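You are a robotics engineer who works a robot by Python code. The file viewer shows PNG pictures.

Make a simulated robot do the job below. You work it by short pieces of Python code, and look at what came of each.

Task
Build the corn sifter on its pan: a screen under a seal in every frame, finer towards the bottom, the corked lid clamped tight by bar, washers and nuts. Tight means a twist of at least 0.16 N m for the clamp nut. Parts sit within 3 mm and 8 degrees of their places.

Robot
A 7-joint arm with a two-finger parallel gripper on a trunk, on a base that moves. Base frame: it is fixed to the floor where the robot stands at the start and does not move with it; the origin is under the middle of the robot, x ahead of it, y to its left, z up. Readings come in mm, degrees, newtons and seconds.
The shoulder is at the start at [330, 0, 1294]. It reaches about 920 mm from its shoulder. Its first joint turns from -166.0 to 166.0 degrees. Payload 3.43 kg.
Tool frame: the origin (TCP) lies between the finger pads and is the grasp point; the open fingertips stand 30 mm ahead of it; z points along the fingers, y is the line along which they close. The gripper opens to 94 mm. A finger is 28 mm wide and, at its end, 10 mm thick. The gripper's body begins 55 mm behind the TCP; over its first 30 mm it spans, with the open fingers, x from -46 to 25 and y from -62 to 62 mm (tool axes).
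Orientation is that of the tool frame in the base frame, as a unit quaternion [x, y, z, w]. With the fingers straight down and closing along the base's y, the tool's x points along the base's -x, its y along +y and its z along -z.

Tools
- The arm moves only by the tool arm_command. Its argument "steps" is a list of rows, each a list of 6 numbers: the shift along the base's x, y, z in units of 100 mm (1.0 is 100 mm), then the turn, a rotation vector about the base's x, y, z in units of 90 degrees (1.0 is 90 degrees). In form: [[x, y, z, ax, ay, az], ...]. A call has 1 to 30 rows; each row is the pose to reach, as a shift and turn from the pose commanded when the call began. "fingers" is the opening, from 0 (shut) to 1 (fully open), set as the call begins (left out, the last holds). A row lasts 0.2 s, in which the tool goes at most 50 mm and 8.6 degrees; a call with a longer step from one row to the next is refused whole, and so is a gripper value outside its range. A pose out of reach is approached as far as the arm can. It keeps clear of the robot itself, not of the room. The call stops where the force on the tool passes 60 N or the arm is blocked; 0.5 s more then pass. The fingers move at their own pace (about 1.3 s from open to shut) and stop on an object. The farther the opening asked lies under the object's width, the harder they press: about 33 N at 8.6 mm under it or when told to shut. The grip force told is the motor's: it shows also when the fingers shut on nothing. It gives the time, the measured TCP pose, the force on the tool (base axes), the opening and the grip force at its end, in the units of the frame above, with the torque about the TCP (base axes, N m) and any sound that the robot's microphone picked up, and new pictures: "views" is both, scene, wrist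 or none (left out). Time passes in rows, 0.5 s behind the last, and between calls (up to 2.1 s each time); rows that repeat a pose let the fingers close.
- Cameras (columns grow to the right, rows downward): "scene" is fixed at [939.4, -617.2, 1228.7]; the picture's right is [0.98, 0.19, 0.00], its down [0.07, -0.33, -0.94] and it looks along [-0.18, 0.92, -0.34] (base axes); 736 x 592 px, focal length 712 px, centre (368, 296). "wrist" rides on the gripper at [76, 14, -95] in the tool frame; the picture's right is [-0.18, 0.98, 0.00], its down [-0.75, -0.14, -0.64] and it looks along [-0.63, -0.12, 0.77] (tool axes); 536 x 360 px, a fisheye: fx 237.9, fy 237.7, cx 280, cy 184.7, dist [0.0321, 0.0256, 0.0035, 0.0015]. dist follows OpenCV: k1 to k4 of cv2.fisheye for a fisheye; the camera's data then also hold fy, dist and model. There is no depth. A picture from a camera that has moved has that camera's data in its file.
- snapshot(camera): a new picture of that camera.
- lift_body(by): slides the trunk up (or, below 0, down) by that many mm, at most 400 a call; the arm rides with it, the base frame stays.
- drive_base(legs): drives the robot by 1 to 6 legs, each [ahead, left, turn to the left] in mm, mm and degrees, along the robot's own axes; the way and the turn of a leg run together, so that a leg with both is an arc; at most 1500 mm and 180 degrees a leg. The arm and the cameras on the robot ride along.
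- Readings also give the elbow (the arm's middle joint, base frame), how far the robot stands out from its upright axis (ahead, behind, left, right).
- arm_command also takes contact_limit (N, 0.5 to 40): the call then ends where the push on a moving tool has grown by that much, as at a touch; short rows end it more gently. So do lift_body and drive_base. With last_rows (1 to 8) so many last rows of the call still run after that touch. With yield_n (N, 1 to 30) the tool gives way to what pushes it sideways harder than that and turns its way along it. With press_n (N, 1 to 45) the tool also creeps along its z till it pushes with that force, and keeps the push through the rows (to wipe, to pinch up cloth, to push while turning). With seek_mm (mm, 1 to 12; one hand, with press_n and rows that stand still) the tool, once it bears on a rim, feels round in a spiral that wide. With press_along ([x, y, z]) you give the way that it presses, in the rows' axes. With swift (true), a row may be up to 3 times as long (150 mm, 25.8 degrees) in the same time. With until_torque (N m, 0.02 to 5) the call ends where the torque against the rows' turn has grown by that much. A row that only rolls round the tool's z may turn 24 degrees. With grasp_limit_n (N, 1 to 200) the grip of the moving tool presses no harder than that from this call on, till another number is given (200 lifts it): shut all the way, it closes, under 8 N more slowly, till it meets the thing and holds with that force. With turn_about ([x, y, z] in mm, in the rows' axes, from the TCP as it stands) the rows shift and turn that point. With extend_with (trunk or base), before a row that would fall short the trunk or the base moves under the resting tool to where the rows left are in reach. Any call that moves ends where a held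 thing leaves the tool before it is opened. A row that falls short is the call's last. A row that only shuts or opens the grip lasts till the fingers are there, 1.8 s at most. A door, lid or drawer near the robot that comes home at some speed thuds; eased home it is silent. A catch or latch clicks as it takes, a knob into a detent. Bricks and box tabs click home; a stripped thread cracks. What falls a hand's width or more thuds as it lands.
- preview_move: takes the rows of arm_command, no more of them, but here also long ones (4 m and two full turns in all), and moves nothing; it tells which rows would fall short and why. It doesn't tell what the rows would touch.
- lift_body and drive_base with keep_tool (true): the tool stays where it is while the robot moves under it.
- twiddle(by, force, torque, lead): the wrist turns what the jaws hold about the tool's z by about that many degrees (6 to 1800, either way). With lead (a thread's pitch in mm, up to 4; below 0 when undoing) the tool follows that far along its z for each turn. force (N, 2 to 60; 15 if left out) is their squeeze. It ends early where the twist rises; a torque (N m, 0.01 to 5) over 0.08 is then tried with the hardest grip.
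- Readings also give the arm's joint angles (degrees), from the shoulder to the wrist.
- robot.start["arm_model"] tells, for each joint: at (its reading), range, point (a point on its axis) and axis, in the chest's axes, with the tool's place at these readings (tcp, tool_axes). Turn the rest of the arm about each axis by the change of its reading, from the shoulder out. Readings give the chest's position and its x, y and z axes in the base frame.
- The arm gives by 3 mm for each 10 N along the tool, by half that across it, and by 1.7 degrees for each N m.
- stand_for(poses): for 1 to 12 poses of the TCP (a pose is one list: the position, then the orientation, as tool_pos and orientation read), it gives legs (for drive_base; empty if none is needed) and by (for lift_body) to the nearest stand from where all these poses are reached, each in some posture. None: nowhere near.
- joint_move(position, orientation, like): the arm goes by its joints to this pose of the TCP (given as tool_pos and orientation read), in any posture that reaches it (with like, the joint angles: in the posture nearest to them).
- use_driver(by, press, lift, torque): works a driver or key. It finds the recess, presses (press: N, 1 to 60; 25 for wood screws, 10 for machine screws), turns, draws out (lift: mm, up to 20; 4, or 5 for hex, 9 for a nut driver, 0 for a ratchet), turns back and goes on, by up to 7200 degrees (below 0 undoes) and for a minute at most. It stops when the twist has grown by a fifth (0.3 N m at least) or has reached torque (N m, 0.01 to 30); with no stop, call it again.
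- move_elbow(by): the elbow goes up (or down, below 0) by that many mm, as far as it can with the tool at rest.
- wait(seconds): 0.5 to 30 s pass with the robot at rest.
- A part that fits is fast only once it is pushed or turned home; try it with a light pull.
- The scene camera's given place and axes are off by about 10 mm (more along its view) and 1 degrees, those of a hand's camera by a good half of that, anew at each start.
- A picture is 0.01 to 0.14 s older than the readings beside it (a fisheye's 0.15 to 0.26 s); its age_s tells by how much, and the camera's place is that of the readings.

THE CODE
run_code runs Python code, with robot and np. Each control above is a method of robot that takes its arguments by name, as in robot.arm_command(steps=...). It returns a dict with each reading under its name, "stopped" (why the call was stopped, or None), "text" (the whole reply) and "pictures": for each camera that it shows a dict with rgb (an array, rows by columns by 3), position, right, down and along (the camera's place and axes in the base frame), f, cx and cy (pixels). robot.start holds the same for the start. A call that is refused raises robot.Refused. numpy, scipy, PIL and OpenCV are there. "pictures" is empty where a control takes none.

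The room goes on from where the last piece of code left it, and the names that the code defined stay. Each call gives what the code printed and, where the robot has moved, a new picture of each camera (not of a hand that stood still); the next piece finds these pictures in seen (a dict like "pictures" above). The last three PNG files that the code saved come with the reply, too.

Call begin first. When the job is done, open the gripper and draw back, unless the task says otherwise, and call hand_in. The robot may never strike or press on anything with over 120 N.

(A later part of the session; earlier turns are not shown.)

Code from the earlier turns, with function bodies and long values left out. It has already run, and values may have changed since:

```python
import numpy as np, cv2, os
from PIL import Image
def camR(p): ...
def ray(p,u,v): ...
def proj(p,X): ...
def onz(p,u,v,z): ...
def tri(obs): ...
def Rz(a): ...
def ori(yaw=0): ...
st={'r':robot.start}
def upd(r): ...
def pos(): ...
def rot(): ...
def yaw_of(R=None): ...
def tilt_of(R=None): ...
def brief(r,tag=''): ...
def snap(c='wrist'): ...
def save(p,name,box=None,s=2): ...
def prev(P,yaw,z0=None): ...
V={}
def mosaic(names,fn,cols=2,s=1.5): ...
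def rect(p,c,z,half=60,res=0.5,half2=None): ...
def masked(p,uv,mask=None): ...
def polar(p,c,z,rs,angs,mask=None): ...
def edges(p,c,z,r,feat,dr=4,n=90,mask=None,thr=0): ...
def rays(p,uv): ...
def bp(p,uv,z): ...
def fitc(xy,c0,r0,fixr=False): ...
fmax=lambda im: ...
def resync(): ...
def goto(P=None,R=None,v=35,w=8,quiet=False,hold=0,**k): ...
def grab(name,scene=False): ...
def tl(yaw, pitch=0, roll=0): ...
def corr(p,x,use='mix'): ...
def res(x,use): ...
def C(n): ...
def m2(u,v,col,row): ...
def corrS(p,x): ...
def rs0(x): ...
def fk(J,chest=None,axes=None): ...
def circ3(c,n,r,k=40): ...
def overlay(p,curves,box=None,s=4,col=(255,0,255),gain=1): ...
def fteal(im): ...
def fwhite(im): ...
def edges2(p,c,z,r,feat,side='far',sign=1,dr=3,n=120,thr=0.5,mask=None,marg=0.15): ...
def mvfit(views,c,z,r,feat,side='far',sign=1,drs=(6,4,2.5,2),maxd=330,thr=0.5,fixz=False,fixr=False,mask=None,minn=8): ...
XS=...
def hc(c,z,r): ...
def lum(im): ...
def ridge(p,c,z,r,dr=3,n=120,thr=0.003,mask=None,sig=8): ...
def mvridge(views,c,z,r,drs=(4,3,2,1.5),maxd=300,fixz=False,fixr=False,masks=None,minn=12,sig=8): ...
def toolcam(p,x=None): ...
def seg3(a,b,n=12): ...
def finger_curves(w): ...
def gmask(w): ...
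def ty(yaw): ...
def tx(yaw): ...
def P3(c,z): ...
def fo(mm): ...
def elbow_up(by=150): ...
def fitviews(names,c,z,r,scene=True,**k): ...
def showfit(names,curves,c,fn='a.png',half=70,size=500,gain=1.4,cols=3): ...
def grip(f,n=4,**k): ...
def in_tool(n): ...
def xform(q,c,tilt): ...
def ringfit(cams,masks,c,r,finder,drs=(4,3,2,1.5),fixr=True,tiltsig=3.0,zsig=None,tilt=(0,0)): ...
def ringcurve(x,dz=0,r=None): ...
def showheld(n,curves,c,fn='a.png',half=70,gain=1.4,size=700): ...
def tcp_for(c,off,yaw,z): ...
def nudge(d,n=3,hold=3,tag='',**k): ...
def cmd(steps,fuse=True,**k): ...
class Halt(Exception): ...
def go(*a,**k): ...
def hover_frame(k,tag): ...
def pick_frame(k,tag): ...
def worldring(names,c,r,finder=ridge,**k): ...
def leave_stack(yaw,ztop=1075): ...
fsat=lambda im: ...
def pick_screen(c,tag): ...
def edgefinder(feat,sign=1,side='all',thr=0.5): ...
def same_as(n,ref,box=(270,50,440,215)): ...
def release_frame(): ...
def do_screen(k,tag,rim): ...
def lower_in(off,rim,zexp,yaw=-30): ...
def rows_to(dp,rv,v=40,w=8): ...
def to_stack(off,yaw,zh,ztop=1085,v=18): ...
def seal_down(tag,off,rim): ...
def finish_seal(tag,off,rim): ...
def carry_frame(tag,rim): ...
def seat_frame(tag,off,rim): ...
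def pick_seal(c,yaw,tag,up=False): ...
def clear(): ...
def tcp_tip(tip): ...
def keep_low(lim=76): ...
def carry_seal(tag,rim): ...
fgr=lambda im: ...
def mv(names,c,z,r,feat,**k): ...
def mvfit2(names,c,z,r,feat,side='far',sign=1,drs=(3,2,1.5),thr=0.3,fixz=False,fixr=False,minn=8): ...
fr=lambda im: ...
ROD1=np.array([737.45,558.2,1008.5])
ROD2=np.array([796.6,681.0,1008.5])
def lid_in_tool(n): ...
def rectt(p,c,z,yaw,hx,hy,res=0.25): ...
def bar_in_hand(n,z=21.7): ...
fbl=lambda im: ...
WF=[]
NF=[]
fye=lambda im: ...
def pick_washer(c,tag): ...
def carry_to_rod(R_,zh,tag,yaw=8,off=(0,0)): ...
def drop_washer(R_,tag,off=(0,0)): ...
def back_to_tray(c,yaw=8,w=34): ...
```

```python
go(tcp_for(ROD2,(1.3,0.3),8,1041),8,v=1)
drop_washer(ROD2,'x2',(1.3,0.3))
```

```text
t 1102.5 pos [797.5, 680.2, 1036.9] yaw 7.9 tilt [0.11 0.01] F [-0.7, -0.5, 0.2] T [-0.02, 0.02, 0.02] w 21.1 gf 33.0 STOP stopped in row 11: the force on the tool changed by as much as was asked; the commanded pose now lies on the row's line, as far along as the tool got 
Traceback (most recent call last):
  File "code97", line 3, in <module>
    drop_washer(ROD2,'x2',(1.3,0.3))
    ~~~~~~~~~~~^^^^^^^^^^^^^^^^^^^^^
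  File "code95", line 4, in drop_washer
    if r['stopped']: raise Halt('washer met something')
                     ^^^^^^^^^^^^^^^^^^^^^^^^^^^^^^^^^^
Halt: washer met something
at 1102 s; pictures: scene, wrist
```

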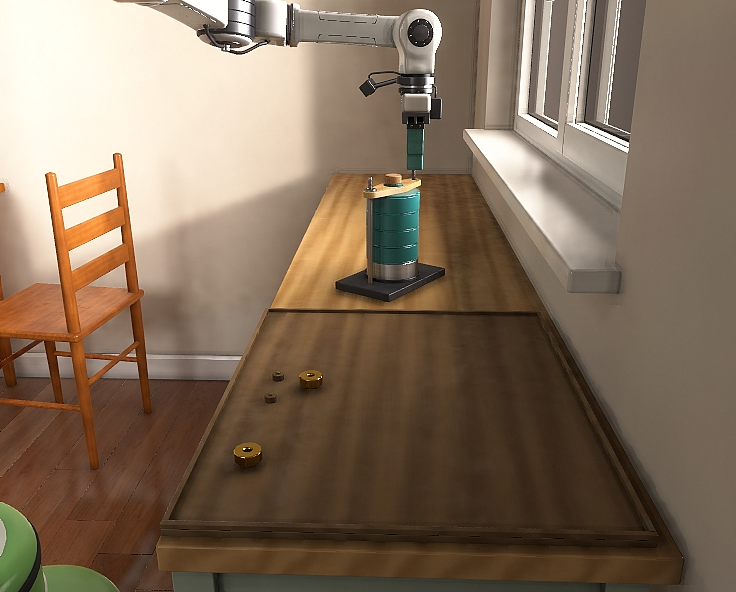

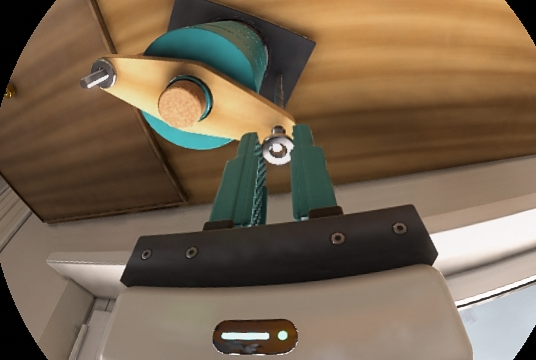

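```python
grab('x2g',True); print(st['cp'],pos())
zt_=1036.9-1008.5
cur=[hc((1,-0.3),zt_,2.7),hc((1,-0.3),25,11),hc((1,-0.3),25,5),hc((1,-0.3),28.2,5)]
mosaic([overlay(in_tool('x2g'),[],(255,125,300,170),14,gain=0.9),overlay(in_tool('x2g'),cur,(255,125,300,170),14,gain=0.9),overlay(in_tool('x2d'),cur,(255,125,300,170),14,gain=0.9)],'a.png',3,1)
q=corrS(V['x2g_s'],XS); u,v=proj(q,ROD2)[0].astype(int)
Image.fromarray(overlay(q,[],(u-25,v-25,u+25,v+25),12,gain=1.1)).save('b.png')
```

```text
[ 797.85  680.91 1036.9 ] [ 797.5  680.2 1036.9]
at 1103 s; pictures: scene, wrist, a.png, b.png
```

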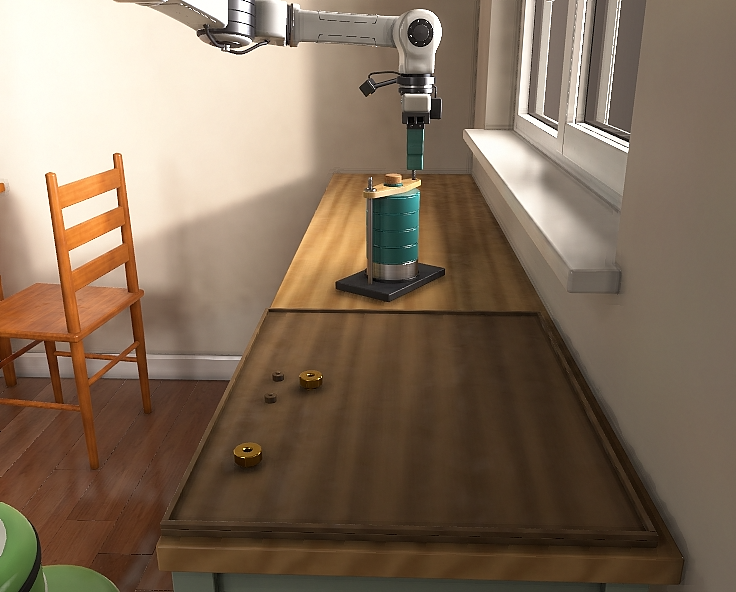

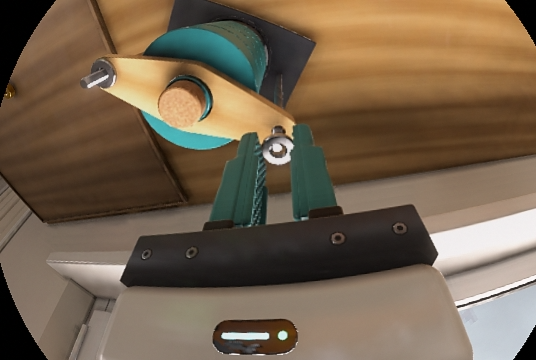

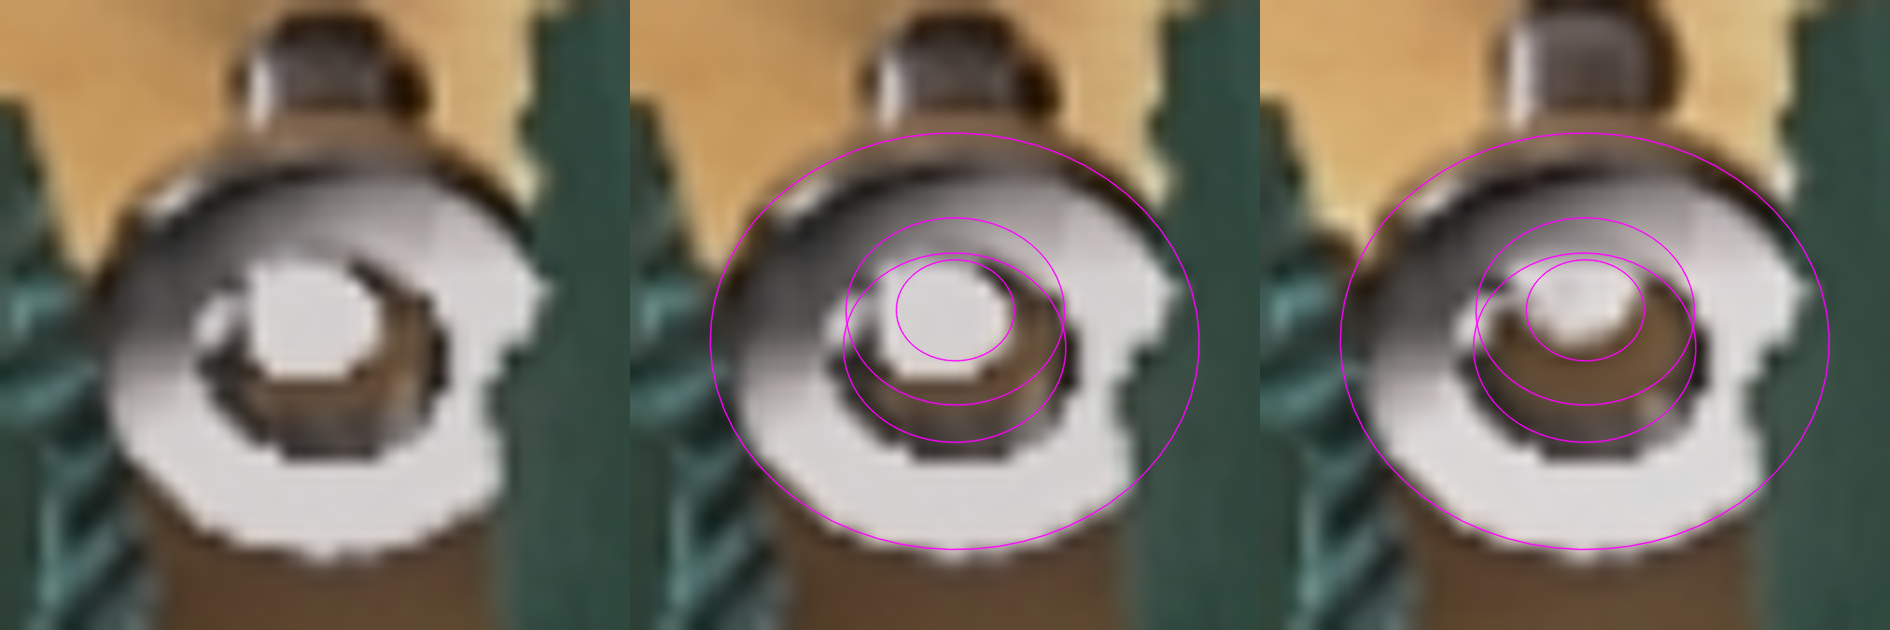

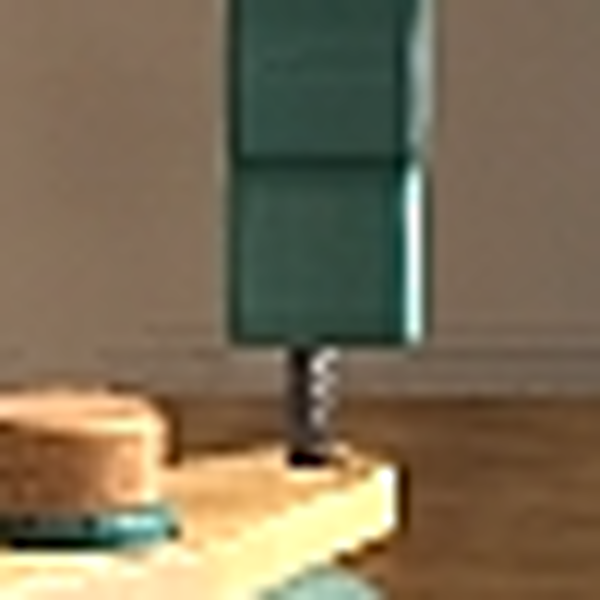

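```python
go(tcp_for(ROD2,(1.3,0.3),8,1038.6),8,v=0.8)
go(tcp_for(ROD2,(1.3,1.1),8,1038.6),8,v=0.4,hold=2)
grab('x2h',True); brief(st['r'])
mosaic([overlay(in_tool(n),[],(255,125,300,170),14,gain=0.9) for n in ('x2g','x2h')],'c.png',2,1)
drop_washer(ROD2,'x2',(1.3,1.1))
```

```text
t 1105.6 pos [798.4, 681.0, 1040.0] yaw 8.0 tilt [-0.34 -0.02] F [-0.5, -0.7, 0.4] T [-0.01, 0.01, 0.02] w 21.1 gf 33.5   
 t 1107.3 pos [798.9, 680.5, 1036.1] yaw 8.0 tilt [-0.34 -0.02] F [0.0, 0.7, 0.3] T [0.01, 0.06, -0.02] w 21.1 gf 32.9 STOP stopped in row 6: the force on the tool changed by as much as was asked; the commanded pose now lies on the row's line, as far along as the tool got 
Traceback (most recent call last):
  File "code99", line 6, in <module>
    drop_washer(ROD2,'x2',(1.3,1.1))
    ~~~~~~~~~~~^^^^^^^^^^^^^^^^^^^^^
  File "code95", line 4, in drop_washer
    if r['stopped']: raise Halt('washer met something')
                     ^^^^^^^^^^^^^^^^^^^^^^^^^^^^^^^^^^
Halt: washer met something
at 1107 s; pictures: scene, wrist, c.png
```

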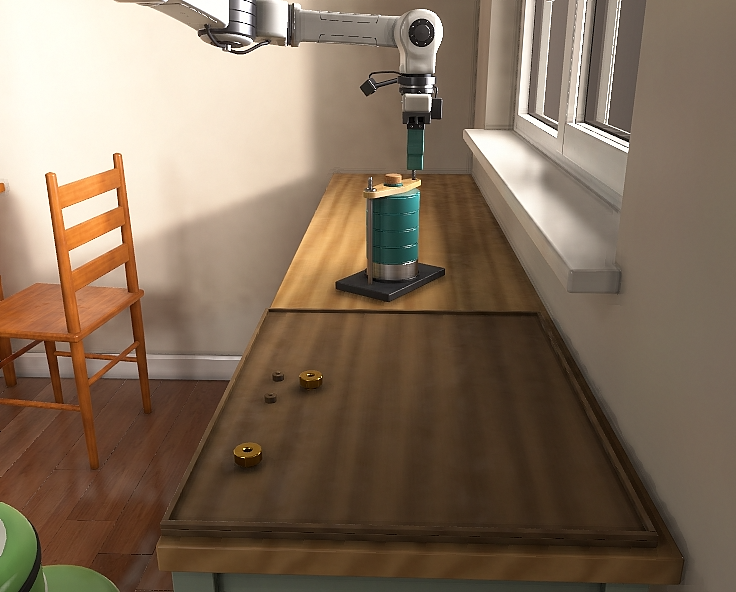

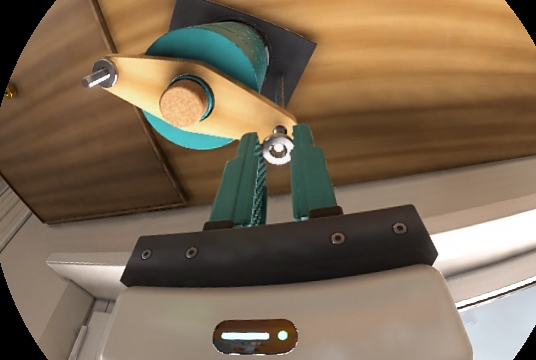

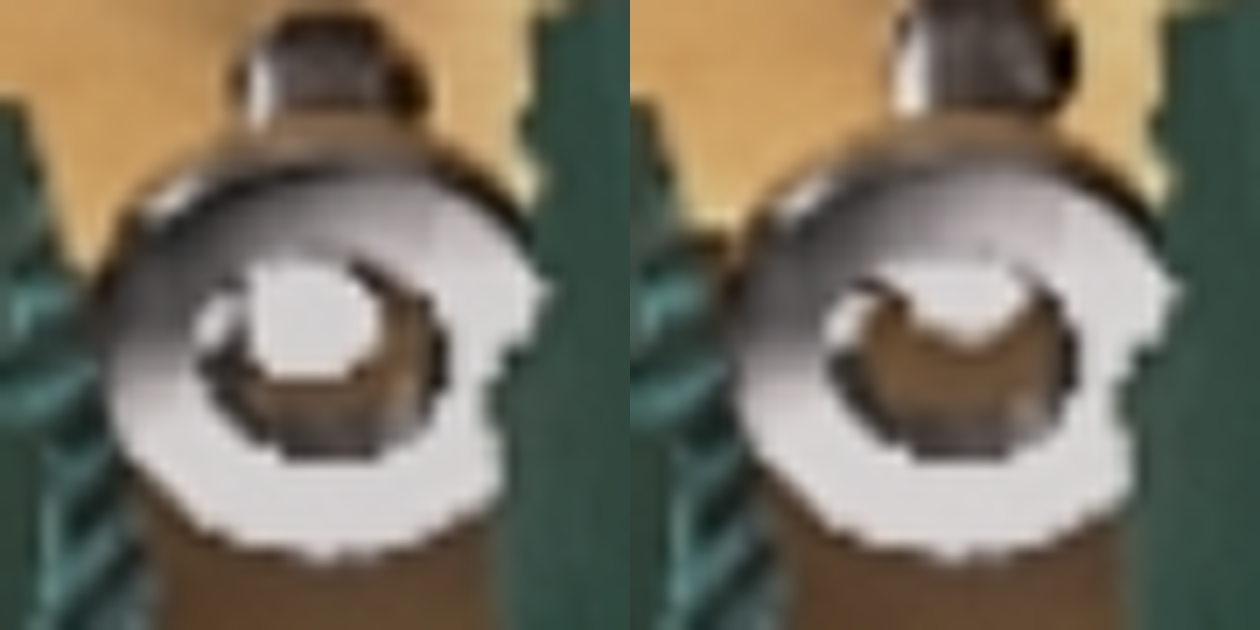

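```python
grab('x2i',True); print(st['cp'],pos())
mosaic([overlay(in_tool(n),[],(255,118,300,170),12,gain=0.9) for n in ('x2g','x2i','x1d')],'a.png',3,1)
r0=upd(robot.wait(seconds=2)); brief(r0)
nudge((0,0,-1.0),n=2,hold=8,tag='press')
r=upd(robot.wait(seconds=2)); brief(r)
grab('x2j',True)
mosaic([overlay(in_tool(n),[],(255,118,300,170),12,gain=0.9) for n in ('x2g','x2i','x2j')],'a.png',3,1)
```

```text
[ 798.12  680.23 1036.12] [ 798.9  680.5 1036.1]
 t 1109.8 pos [798.9, 680.5, 1036.1] yaw 8.0 tilt [-0.34 -0.02] F [-0.4, 1.2, 0.3] T [0.01, 0.05, -0.02] w 21.1 gf 33.3   
press t 1111.9 pos [798.9, 680.5, 1036.1] yaw 8.0 tilt [-0.34 -0.02] F [-1.2, 0.5, 1.5] T [0.06, 0.04, 0.01] w 21.1 gf 32.3   
 t 1113.9 pos [798.9, 680.5, 1036.1] yaw 7.9 tilt [-0.33 -0.14] F [-0.5, 0.3, 0.8] T [0.02, 0.0, 0.01] w 21.1 gf 32.9
at 1114 s; pictures: scene, wrist, a.png
```

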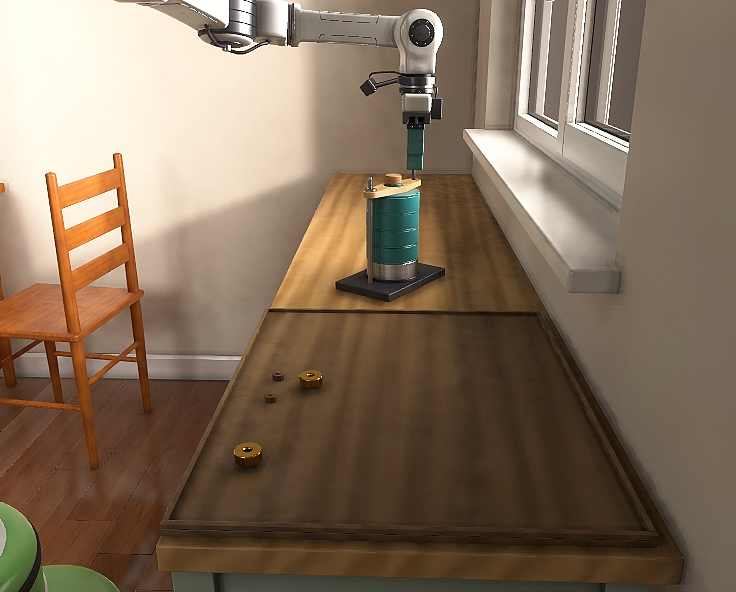

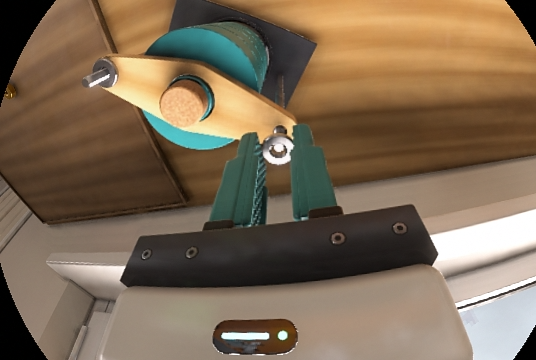

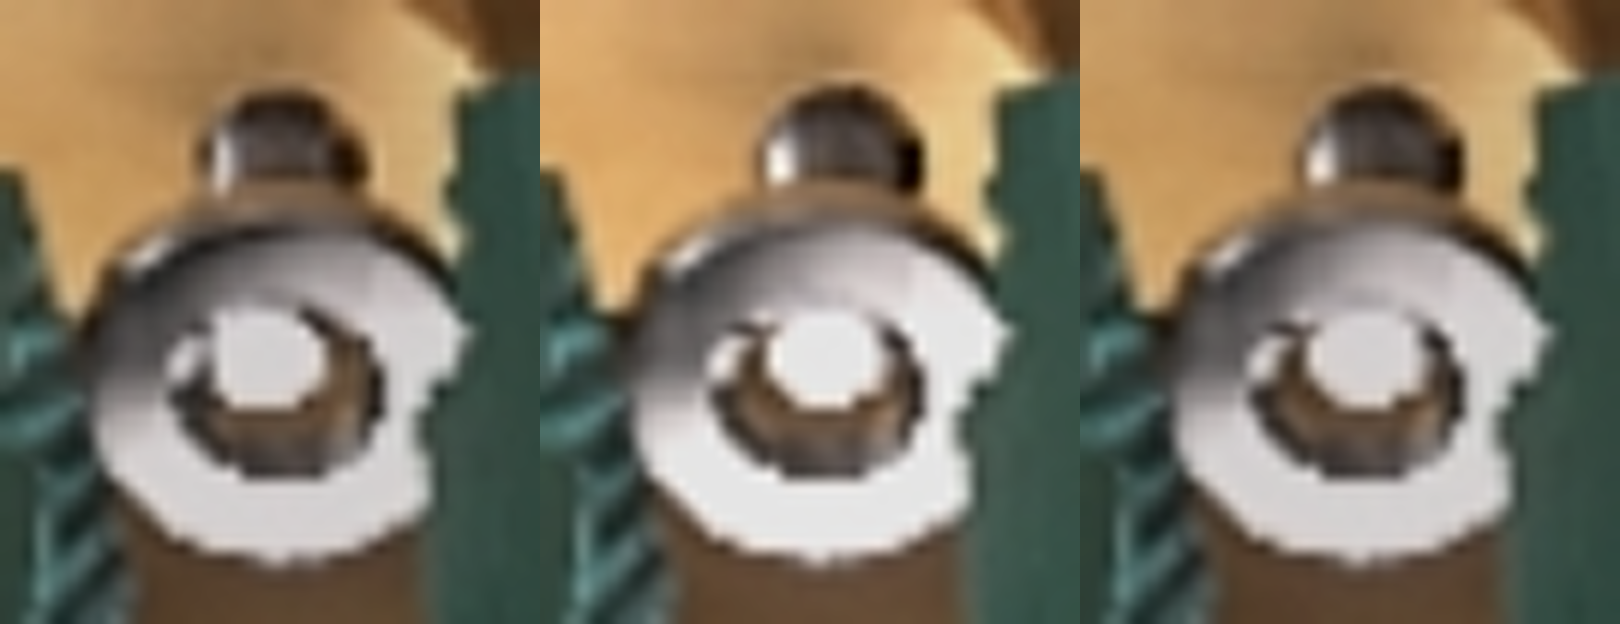

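```python
print(st['cp'], pos())
```

```text
[ 798.12  680.23 1035.12] [ 798.9  680.5 1036.1]
at 1114 s; pictures: none, as the robot has not moved
```

```python
go(P3(st['cp'],1038),8,v=1.5)
off=(0.4,0.7)
go(tcp_for(ROD2,off,8,1038),8,v=1)
grab('x2g',True); brief(st['r']); print(st['cp'])
n='x2g'
m=gmask(st['r']['grip_width'])
mosaic([overlay(in_tool(n),[],(245,115,315,185),12,gain=1.2),overlay(in_tool(n),[hc((0,-0.3),25,11),hc((0,-0.3),25,4.5),hc((0,-0.3),V[n]['cp'][2]-1008.5,2.7)],(245,115,315,185),12,gain=1.2)],'a.png',2,1)
q=corrS(V[n+'_s'],XS); u,v=proj(q,ROD2)[0].astype(int)
Image.fromarray(overlay(q,[],(u-25,v-25,u+25,v+25),14,gain=1.1)).save('b.png')
```

```text
t 1116.4 pos [798.1, 678.8, 1038.1] yaw 7.8 tilt [0. 0.] F [0.0, 0.0, 0.0] T [0.03, -0.02, -0.04] w 21.1 gf 33.0   
[ 797.32  680.12 1038.15]
at 1116 s; pictures: scene, wrist, a.png, b.png
```

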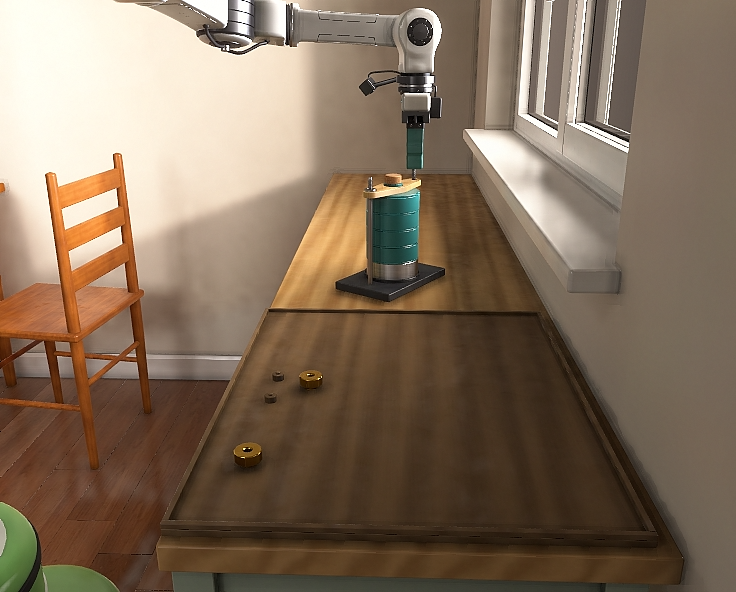

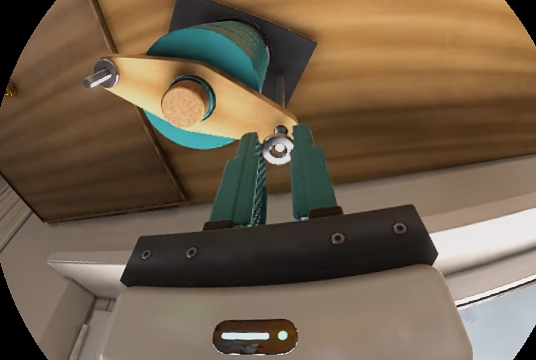

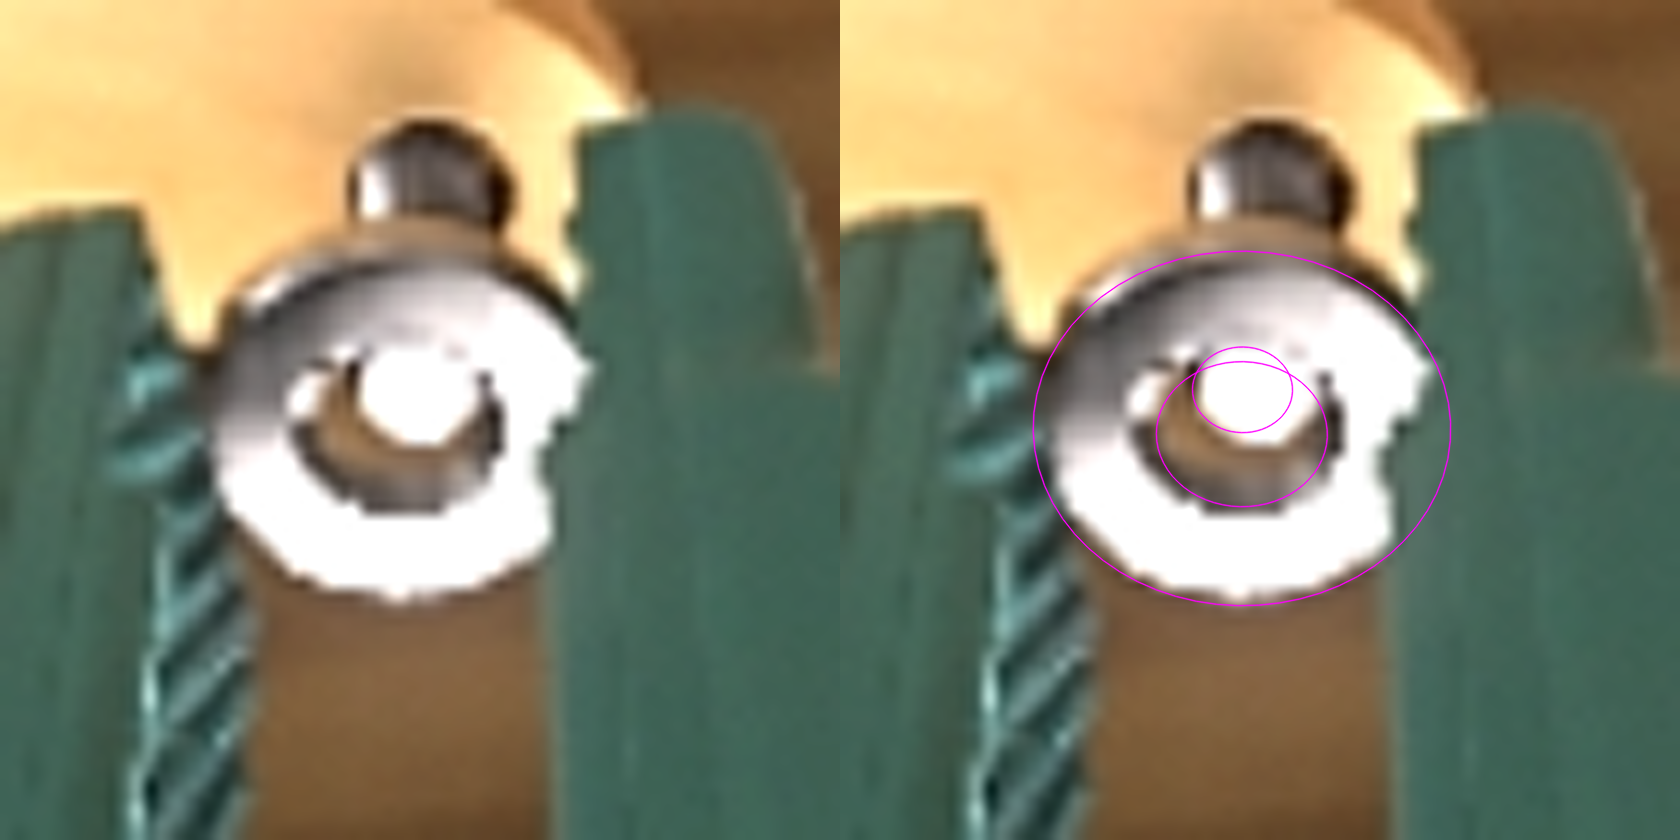

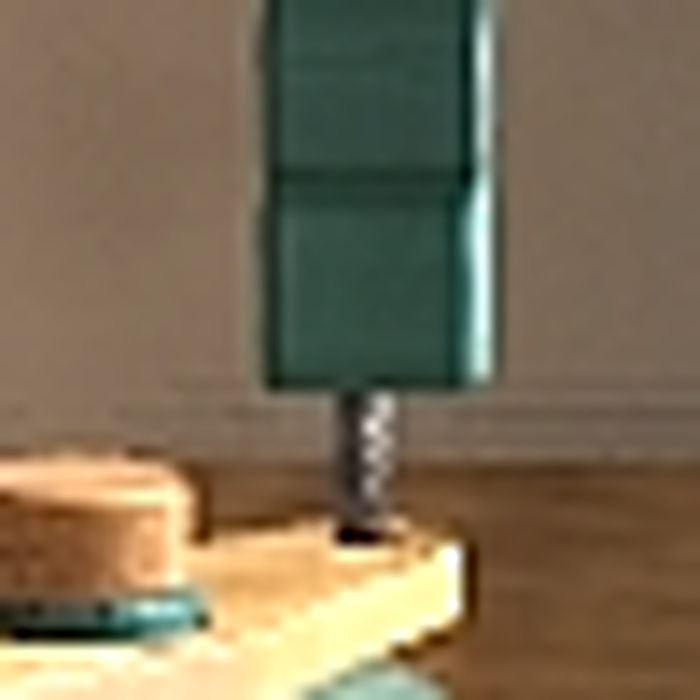

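```python
def wlook(n,zt=25,ro=11,ri=4.5):
    grab(n,True); brief(st['r']); print(st['cp'])
    mosaic([overlay(in_tool(n),[],(245,115,315,185),12,gain=0.9),overlay(in_tool(n),[hc((0,-0.3),zt,ro),hc((0,-0.3),zt,ri),hc((0,-0.3),V[n]['cp'][2]-1008.5,2.7)],(245,115,315,185),12,gain=0.9)],'a.png',2,1)
d=0.9*ty(8)-0.2*tx(8)+np.array([0,0,-0.8])
nudge(d,n=2,hold=2)
wlook('x2h')
```

```text
t 1117.3 pos [796.9, 681.2, 1038.4] yaw 7.8 tilt [0. 0.] F [-0.8, -0.3, 0.4] T [-0.03, 0.01, -0.01] w 21.1 gf 32.3   
 t 1117.8 pos [796.9, 681.2, 1038.3] yaw 7.9 tilt [0. 0.] F [-0.4, -0.2, -0.4] T [-0.01, 0.01, -0.01] w 21.1 gf 33.4   
[ 797.39  681.04 1037.35]
at 1118 s; pictures: scene, wrist, a.png
```

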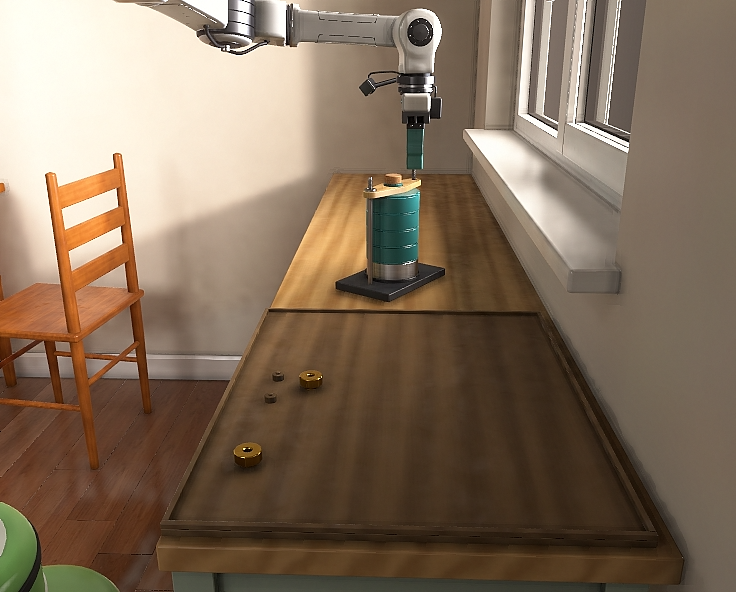

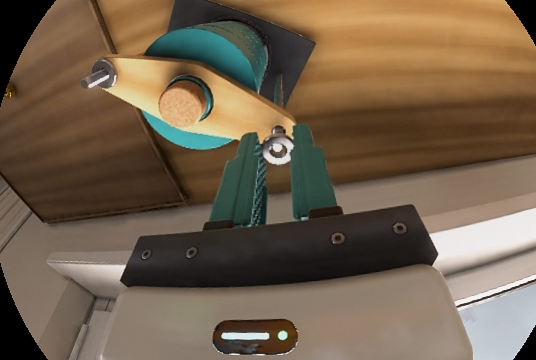

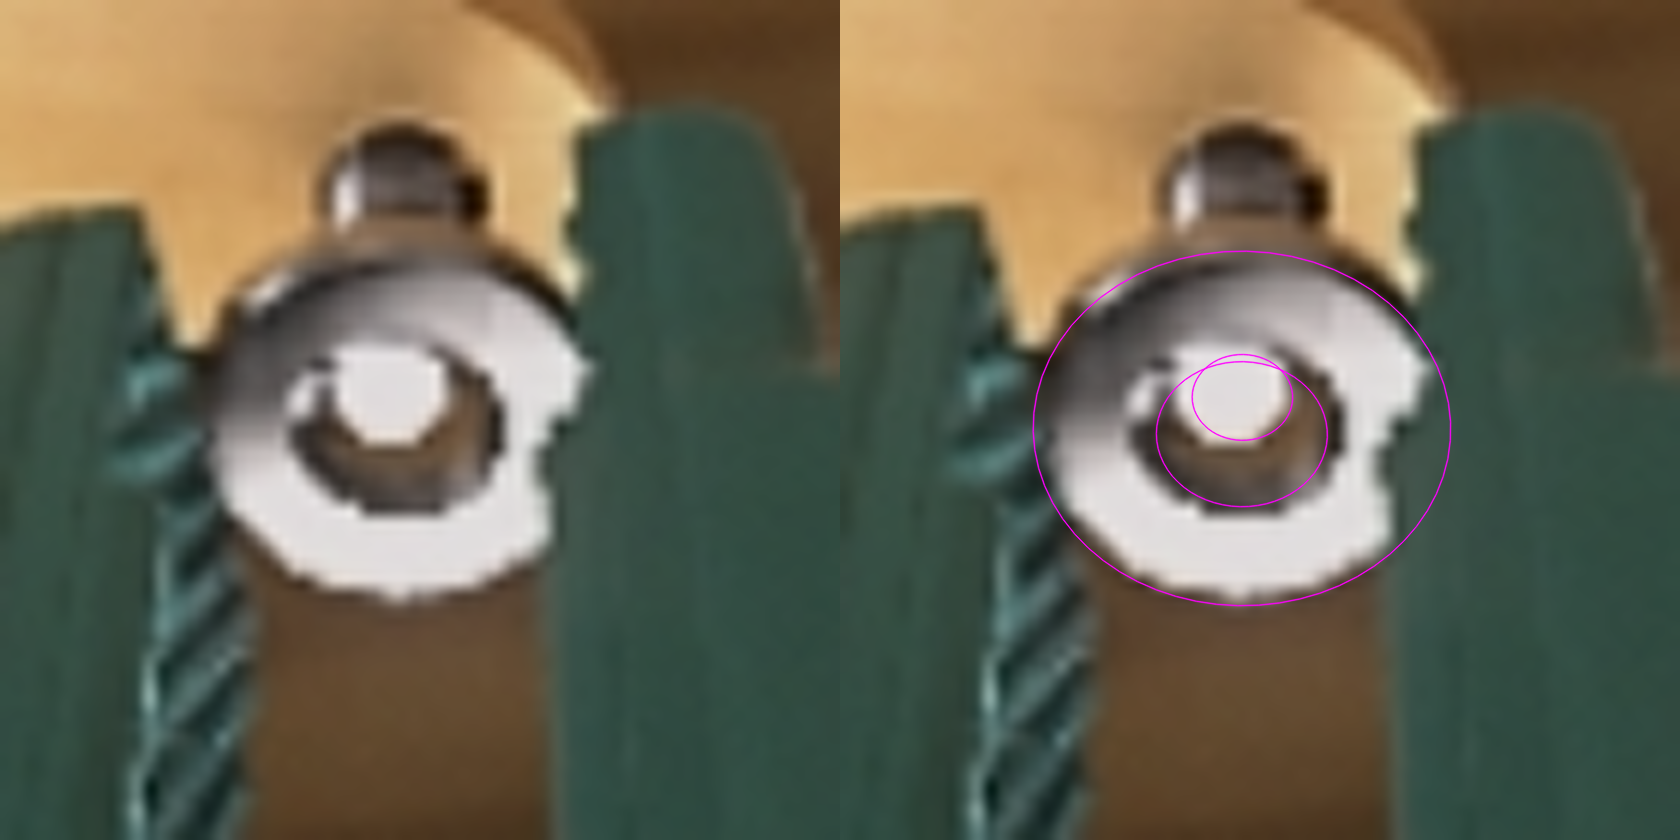

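```python
r=goto(P3(st['cp']+(-0.2)*ty(8),1031),8,v=0.6,contact_limit=3)
wlook('x2i')
```

```text
t 1120.5 pos [796.8, 679.8, 1030.7] yaw 7.9 tilt [0. 0.] F [0.1, -0.4, -0.4] T [0.0, 0.01, 0.02] w 21.1 gf 33.1   
     err [-0.62 -1.04 -0.3 ] [ 0.    0.   -0.09]
 t 1121.0 pos [797.0, 679.8, 1030.5] yaw 7.9 tilt [0. 0.] F [0.9, -0.1, -0.3] T [-0.02, -0.03, 0.02] w 21.1 gf 32.9   
[ 797.3   680.63 1030.94]
at 1121 s; pictures: scene, wrist, a.png
```

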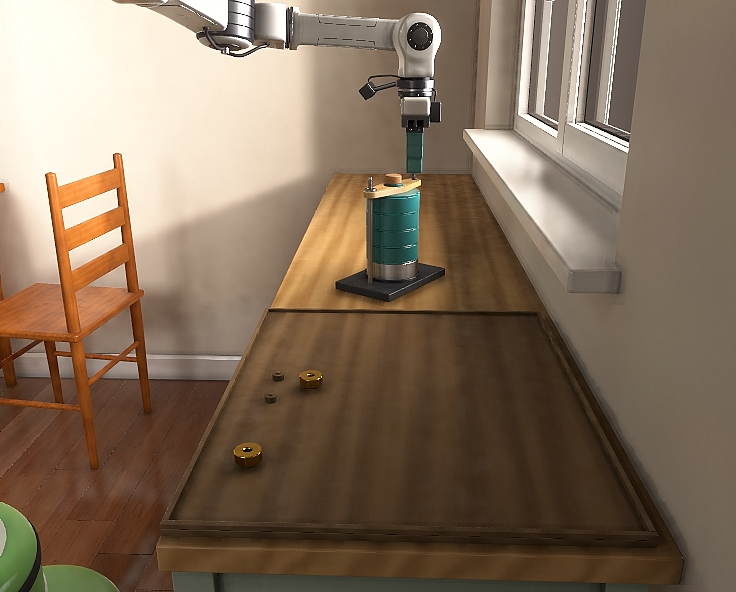

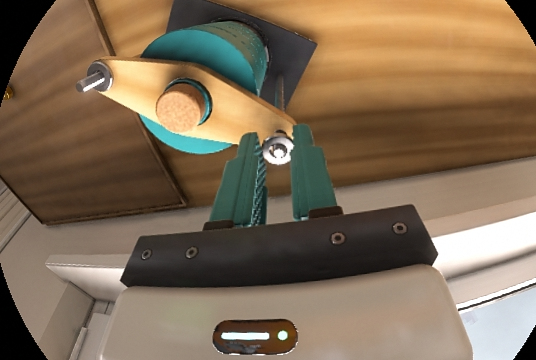

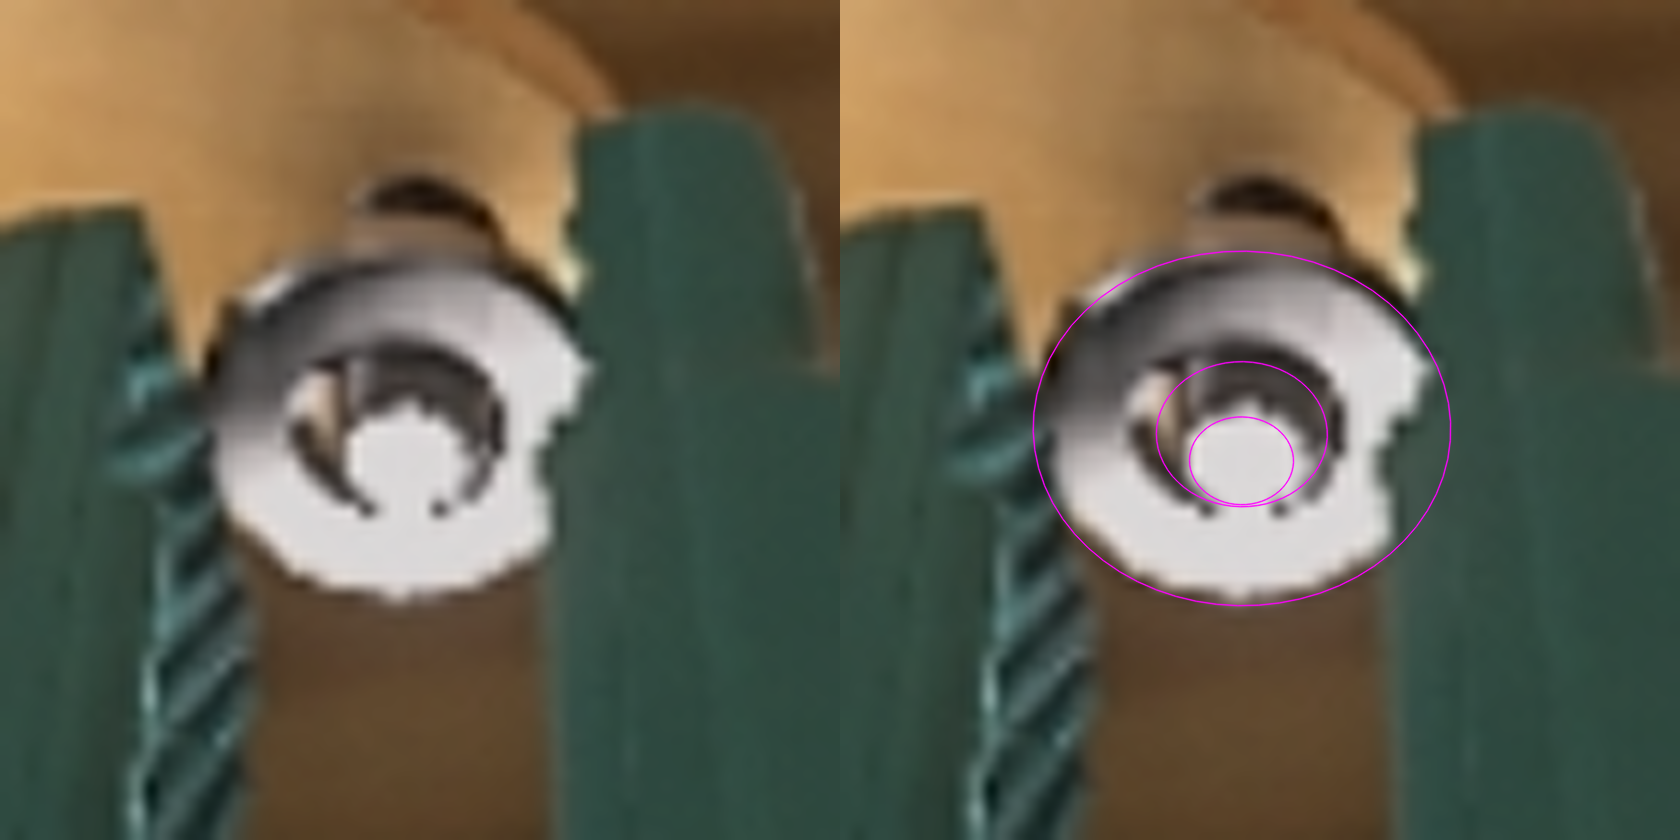

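```python
r=goto(P3(st['cp'],1012),8,v=0.8,contact_limit=2.5)
if not (1013<r['tool_pos'][2]<1018): raise Halt('height')
nudge((0,0,0.5),n=1,hold=1)
tag='x2'
grab(tag+'e',True)
grip(fo(32))
go(P3(st['cp'],1055),8,v=4,contact_limit=3); grab(tag+'f',True)
mosaic([overlay(in_tool(n),[],(240,95,320,185),8,gain=1.0) for n in (tag+'e',tag+'f')],'a.png',2,1)
q=corrS(V[tag+'f_s'],XS); u,v=proj(q,ROD2)[0].astype(int)
Image.fromarray(overlay(q,[],(u-60,v-20,u+25,v+40),10,gain=1.1)).save('b.png')
```

```text
t 1126.0 pos [796.1, 680.9, 1015.3] yaw 7.8 tilt [0. 0.] F [0.2, -0.7, 1.6] T [-0.01, 0.04, 0.0] w 21.1 gf 32.8 STOP stopped in row 22: the force on the tool changed by as much as was asked; the commanded pose now lies on the row's line, as far along as the tool got 
 t 1126.4 pos [797.1, 681.3, 1016.6] yaw 7.8 tilt [0. 0.] F [0.5, -0.7, 0.9] T [0.0, -0.01, -0.02] w 21.1 gf 33.1   
grip t 1128.3 pos [797.2, 681.8, 1017.1] yaw 8.3 tilt [0.11 0.01] F [-0.7, 0.7, 0.5] T [0.02, -0.04, 0.01] w 33.0 gf 0.0
at 1131 s; pictures: scene, wrist, a.png, b.png
```

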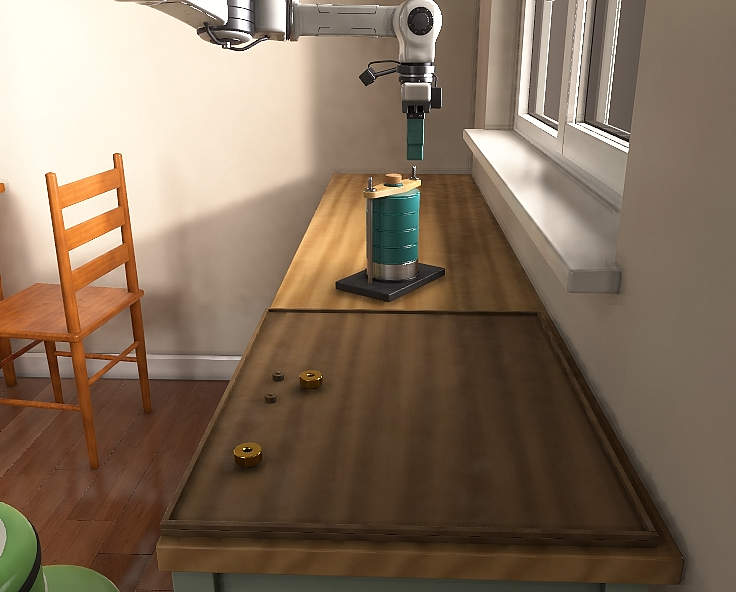

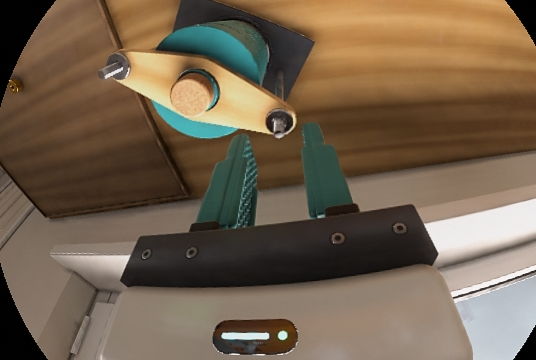

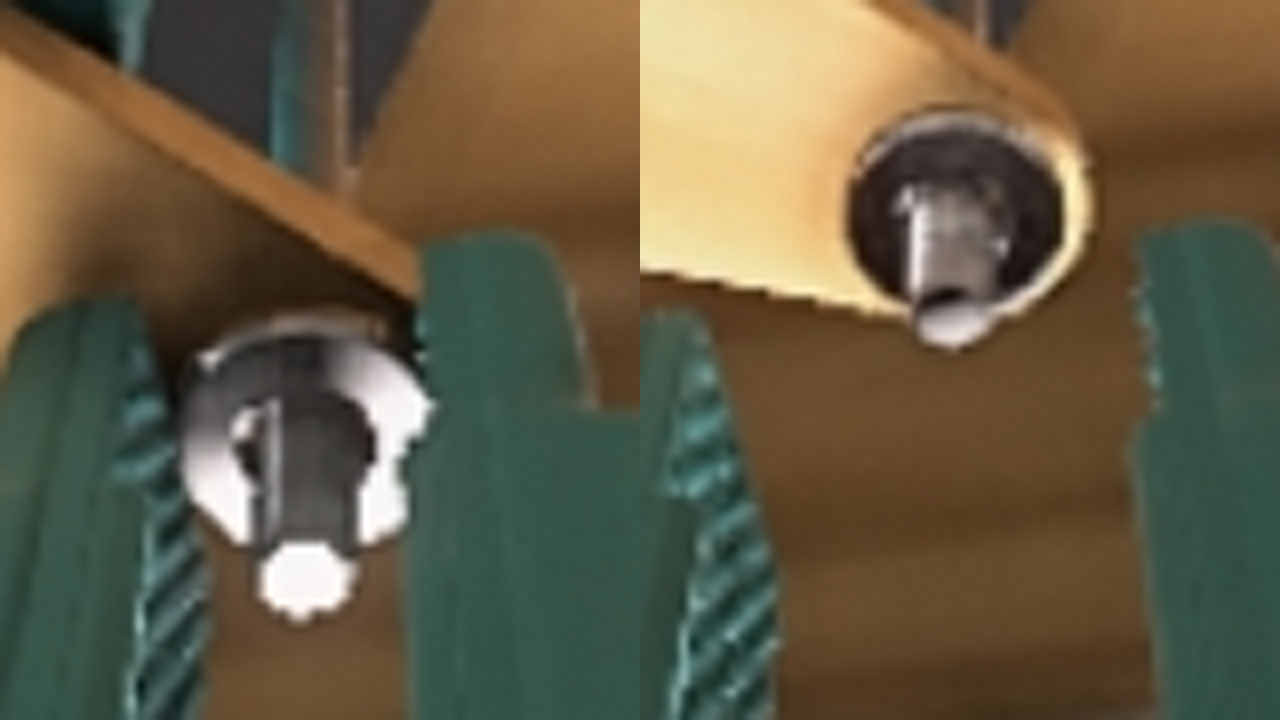

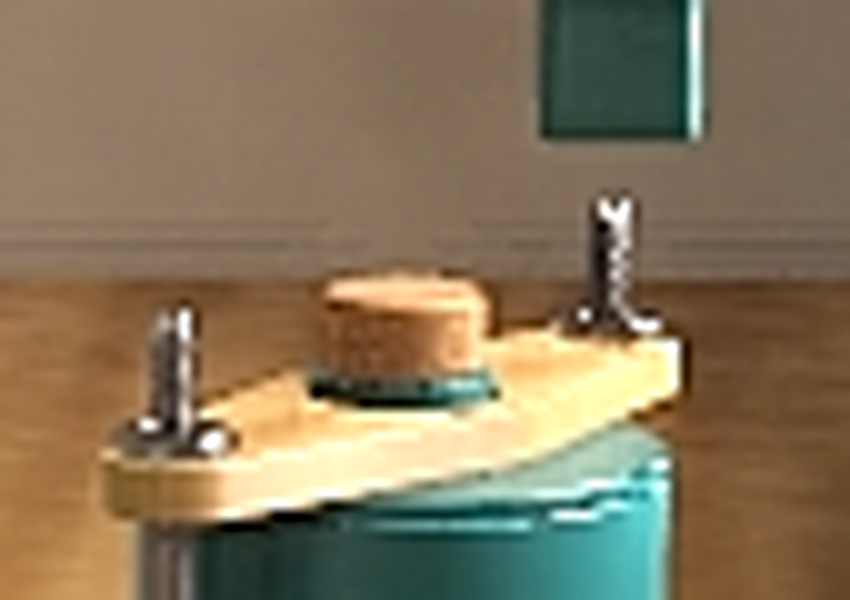

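```python
print(NF)
back_to_tray(NF[1],8,46)
grab('n1a',True); brief(st['r'])
cam=C('n1a')
u,v=proj(cam,P3(NF[1],824.2))[0].astype(int)
mosaic([overlay(cam,[],(u-35,v-35,u+35,v+35),11,gain=1.3),overlay(cam,[hc(NF[1],824.2,14.5),hc(NF[1],824.2,4),hc(NF[1],812,14.5)],(u-35,v-35,u+35,v+35),11,gain=1.3)],'a.png',2,1)
Image.fromarray(overlay(corrS(V['n1a_s'],XS),[],(225,340,335,480),8,gain=1.5)).save('b.png')
```

```text
[array([711.44, -18.94, 824.16,  13.66]), array([730.65, 165.2 , 824.34,  14.01])]
({'wall': 244, 'rod': 134}, [688.2, 483.2, 1166.0], [-27.4, 63.5, 120.6, 117.2, -51.7, -78.5, -84.4])
 t 1142.5 pos [731.9, 166.6, 870.1] yaw 8.1 tilt [0.11 0.12] F [-0.5, -0.4, 0.0] T [0.04, -0.01, 0.0] w 46.8 gf 0.1
at 1143 s; pictures: scene, wrist, a.png, b.png
```

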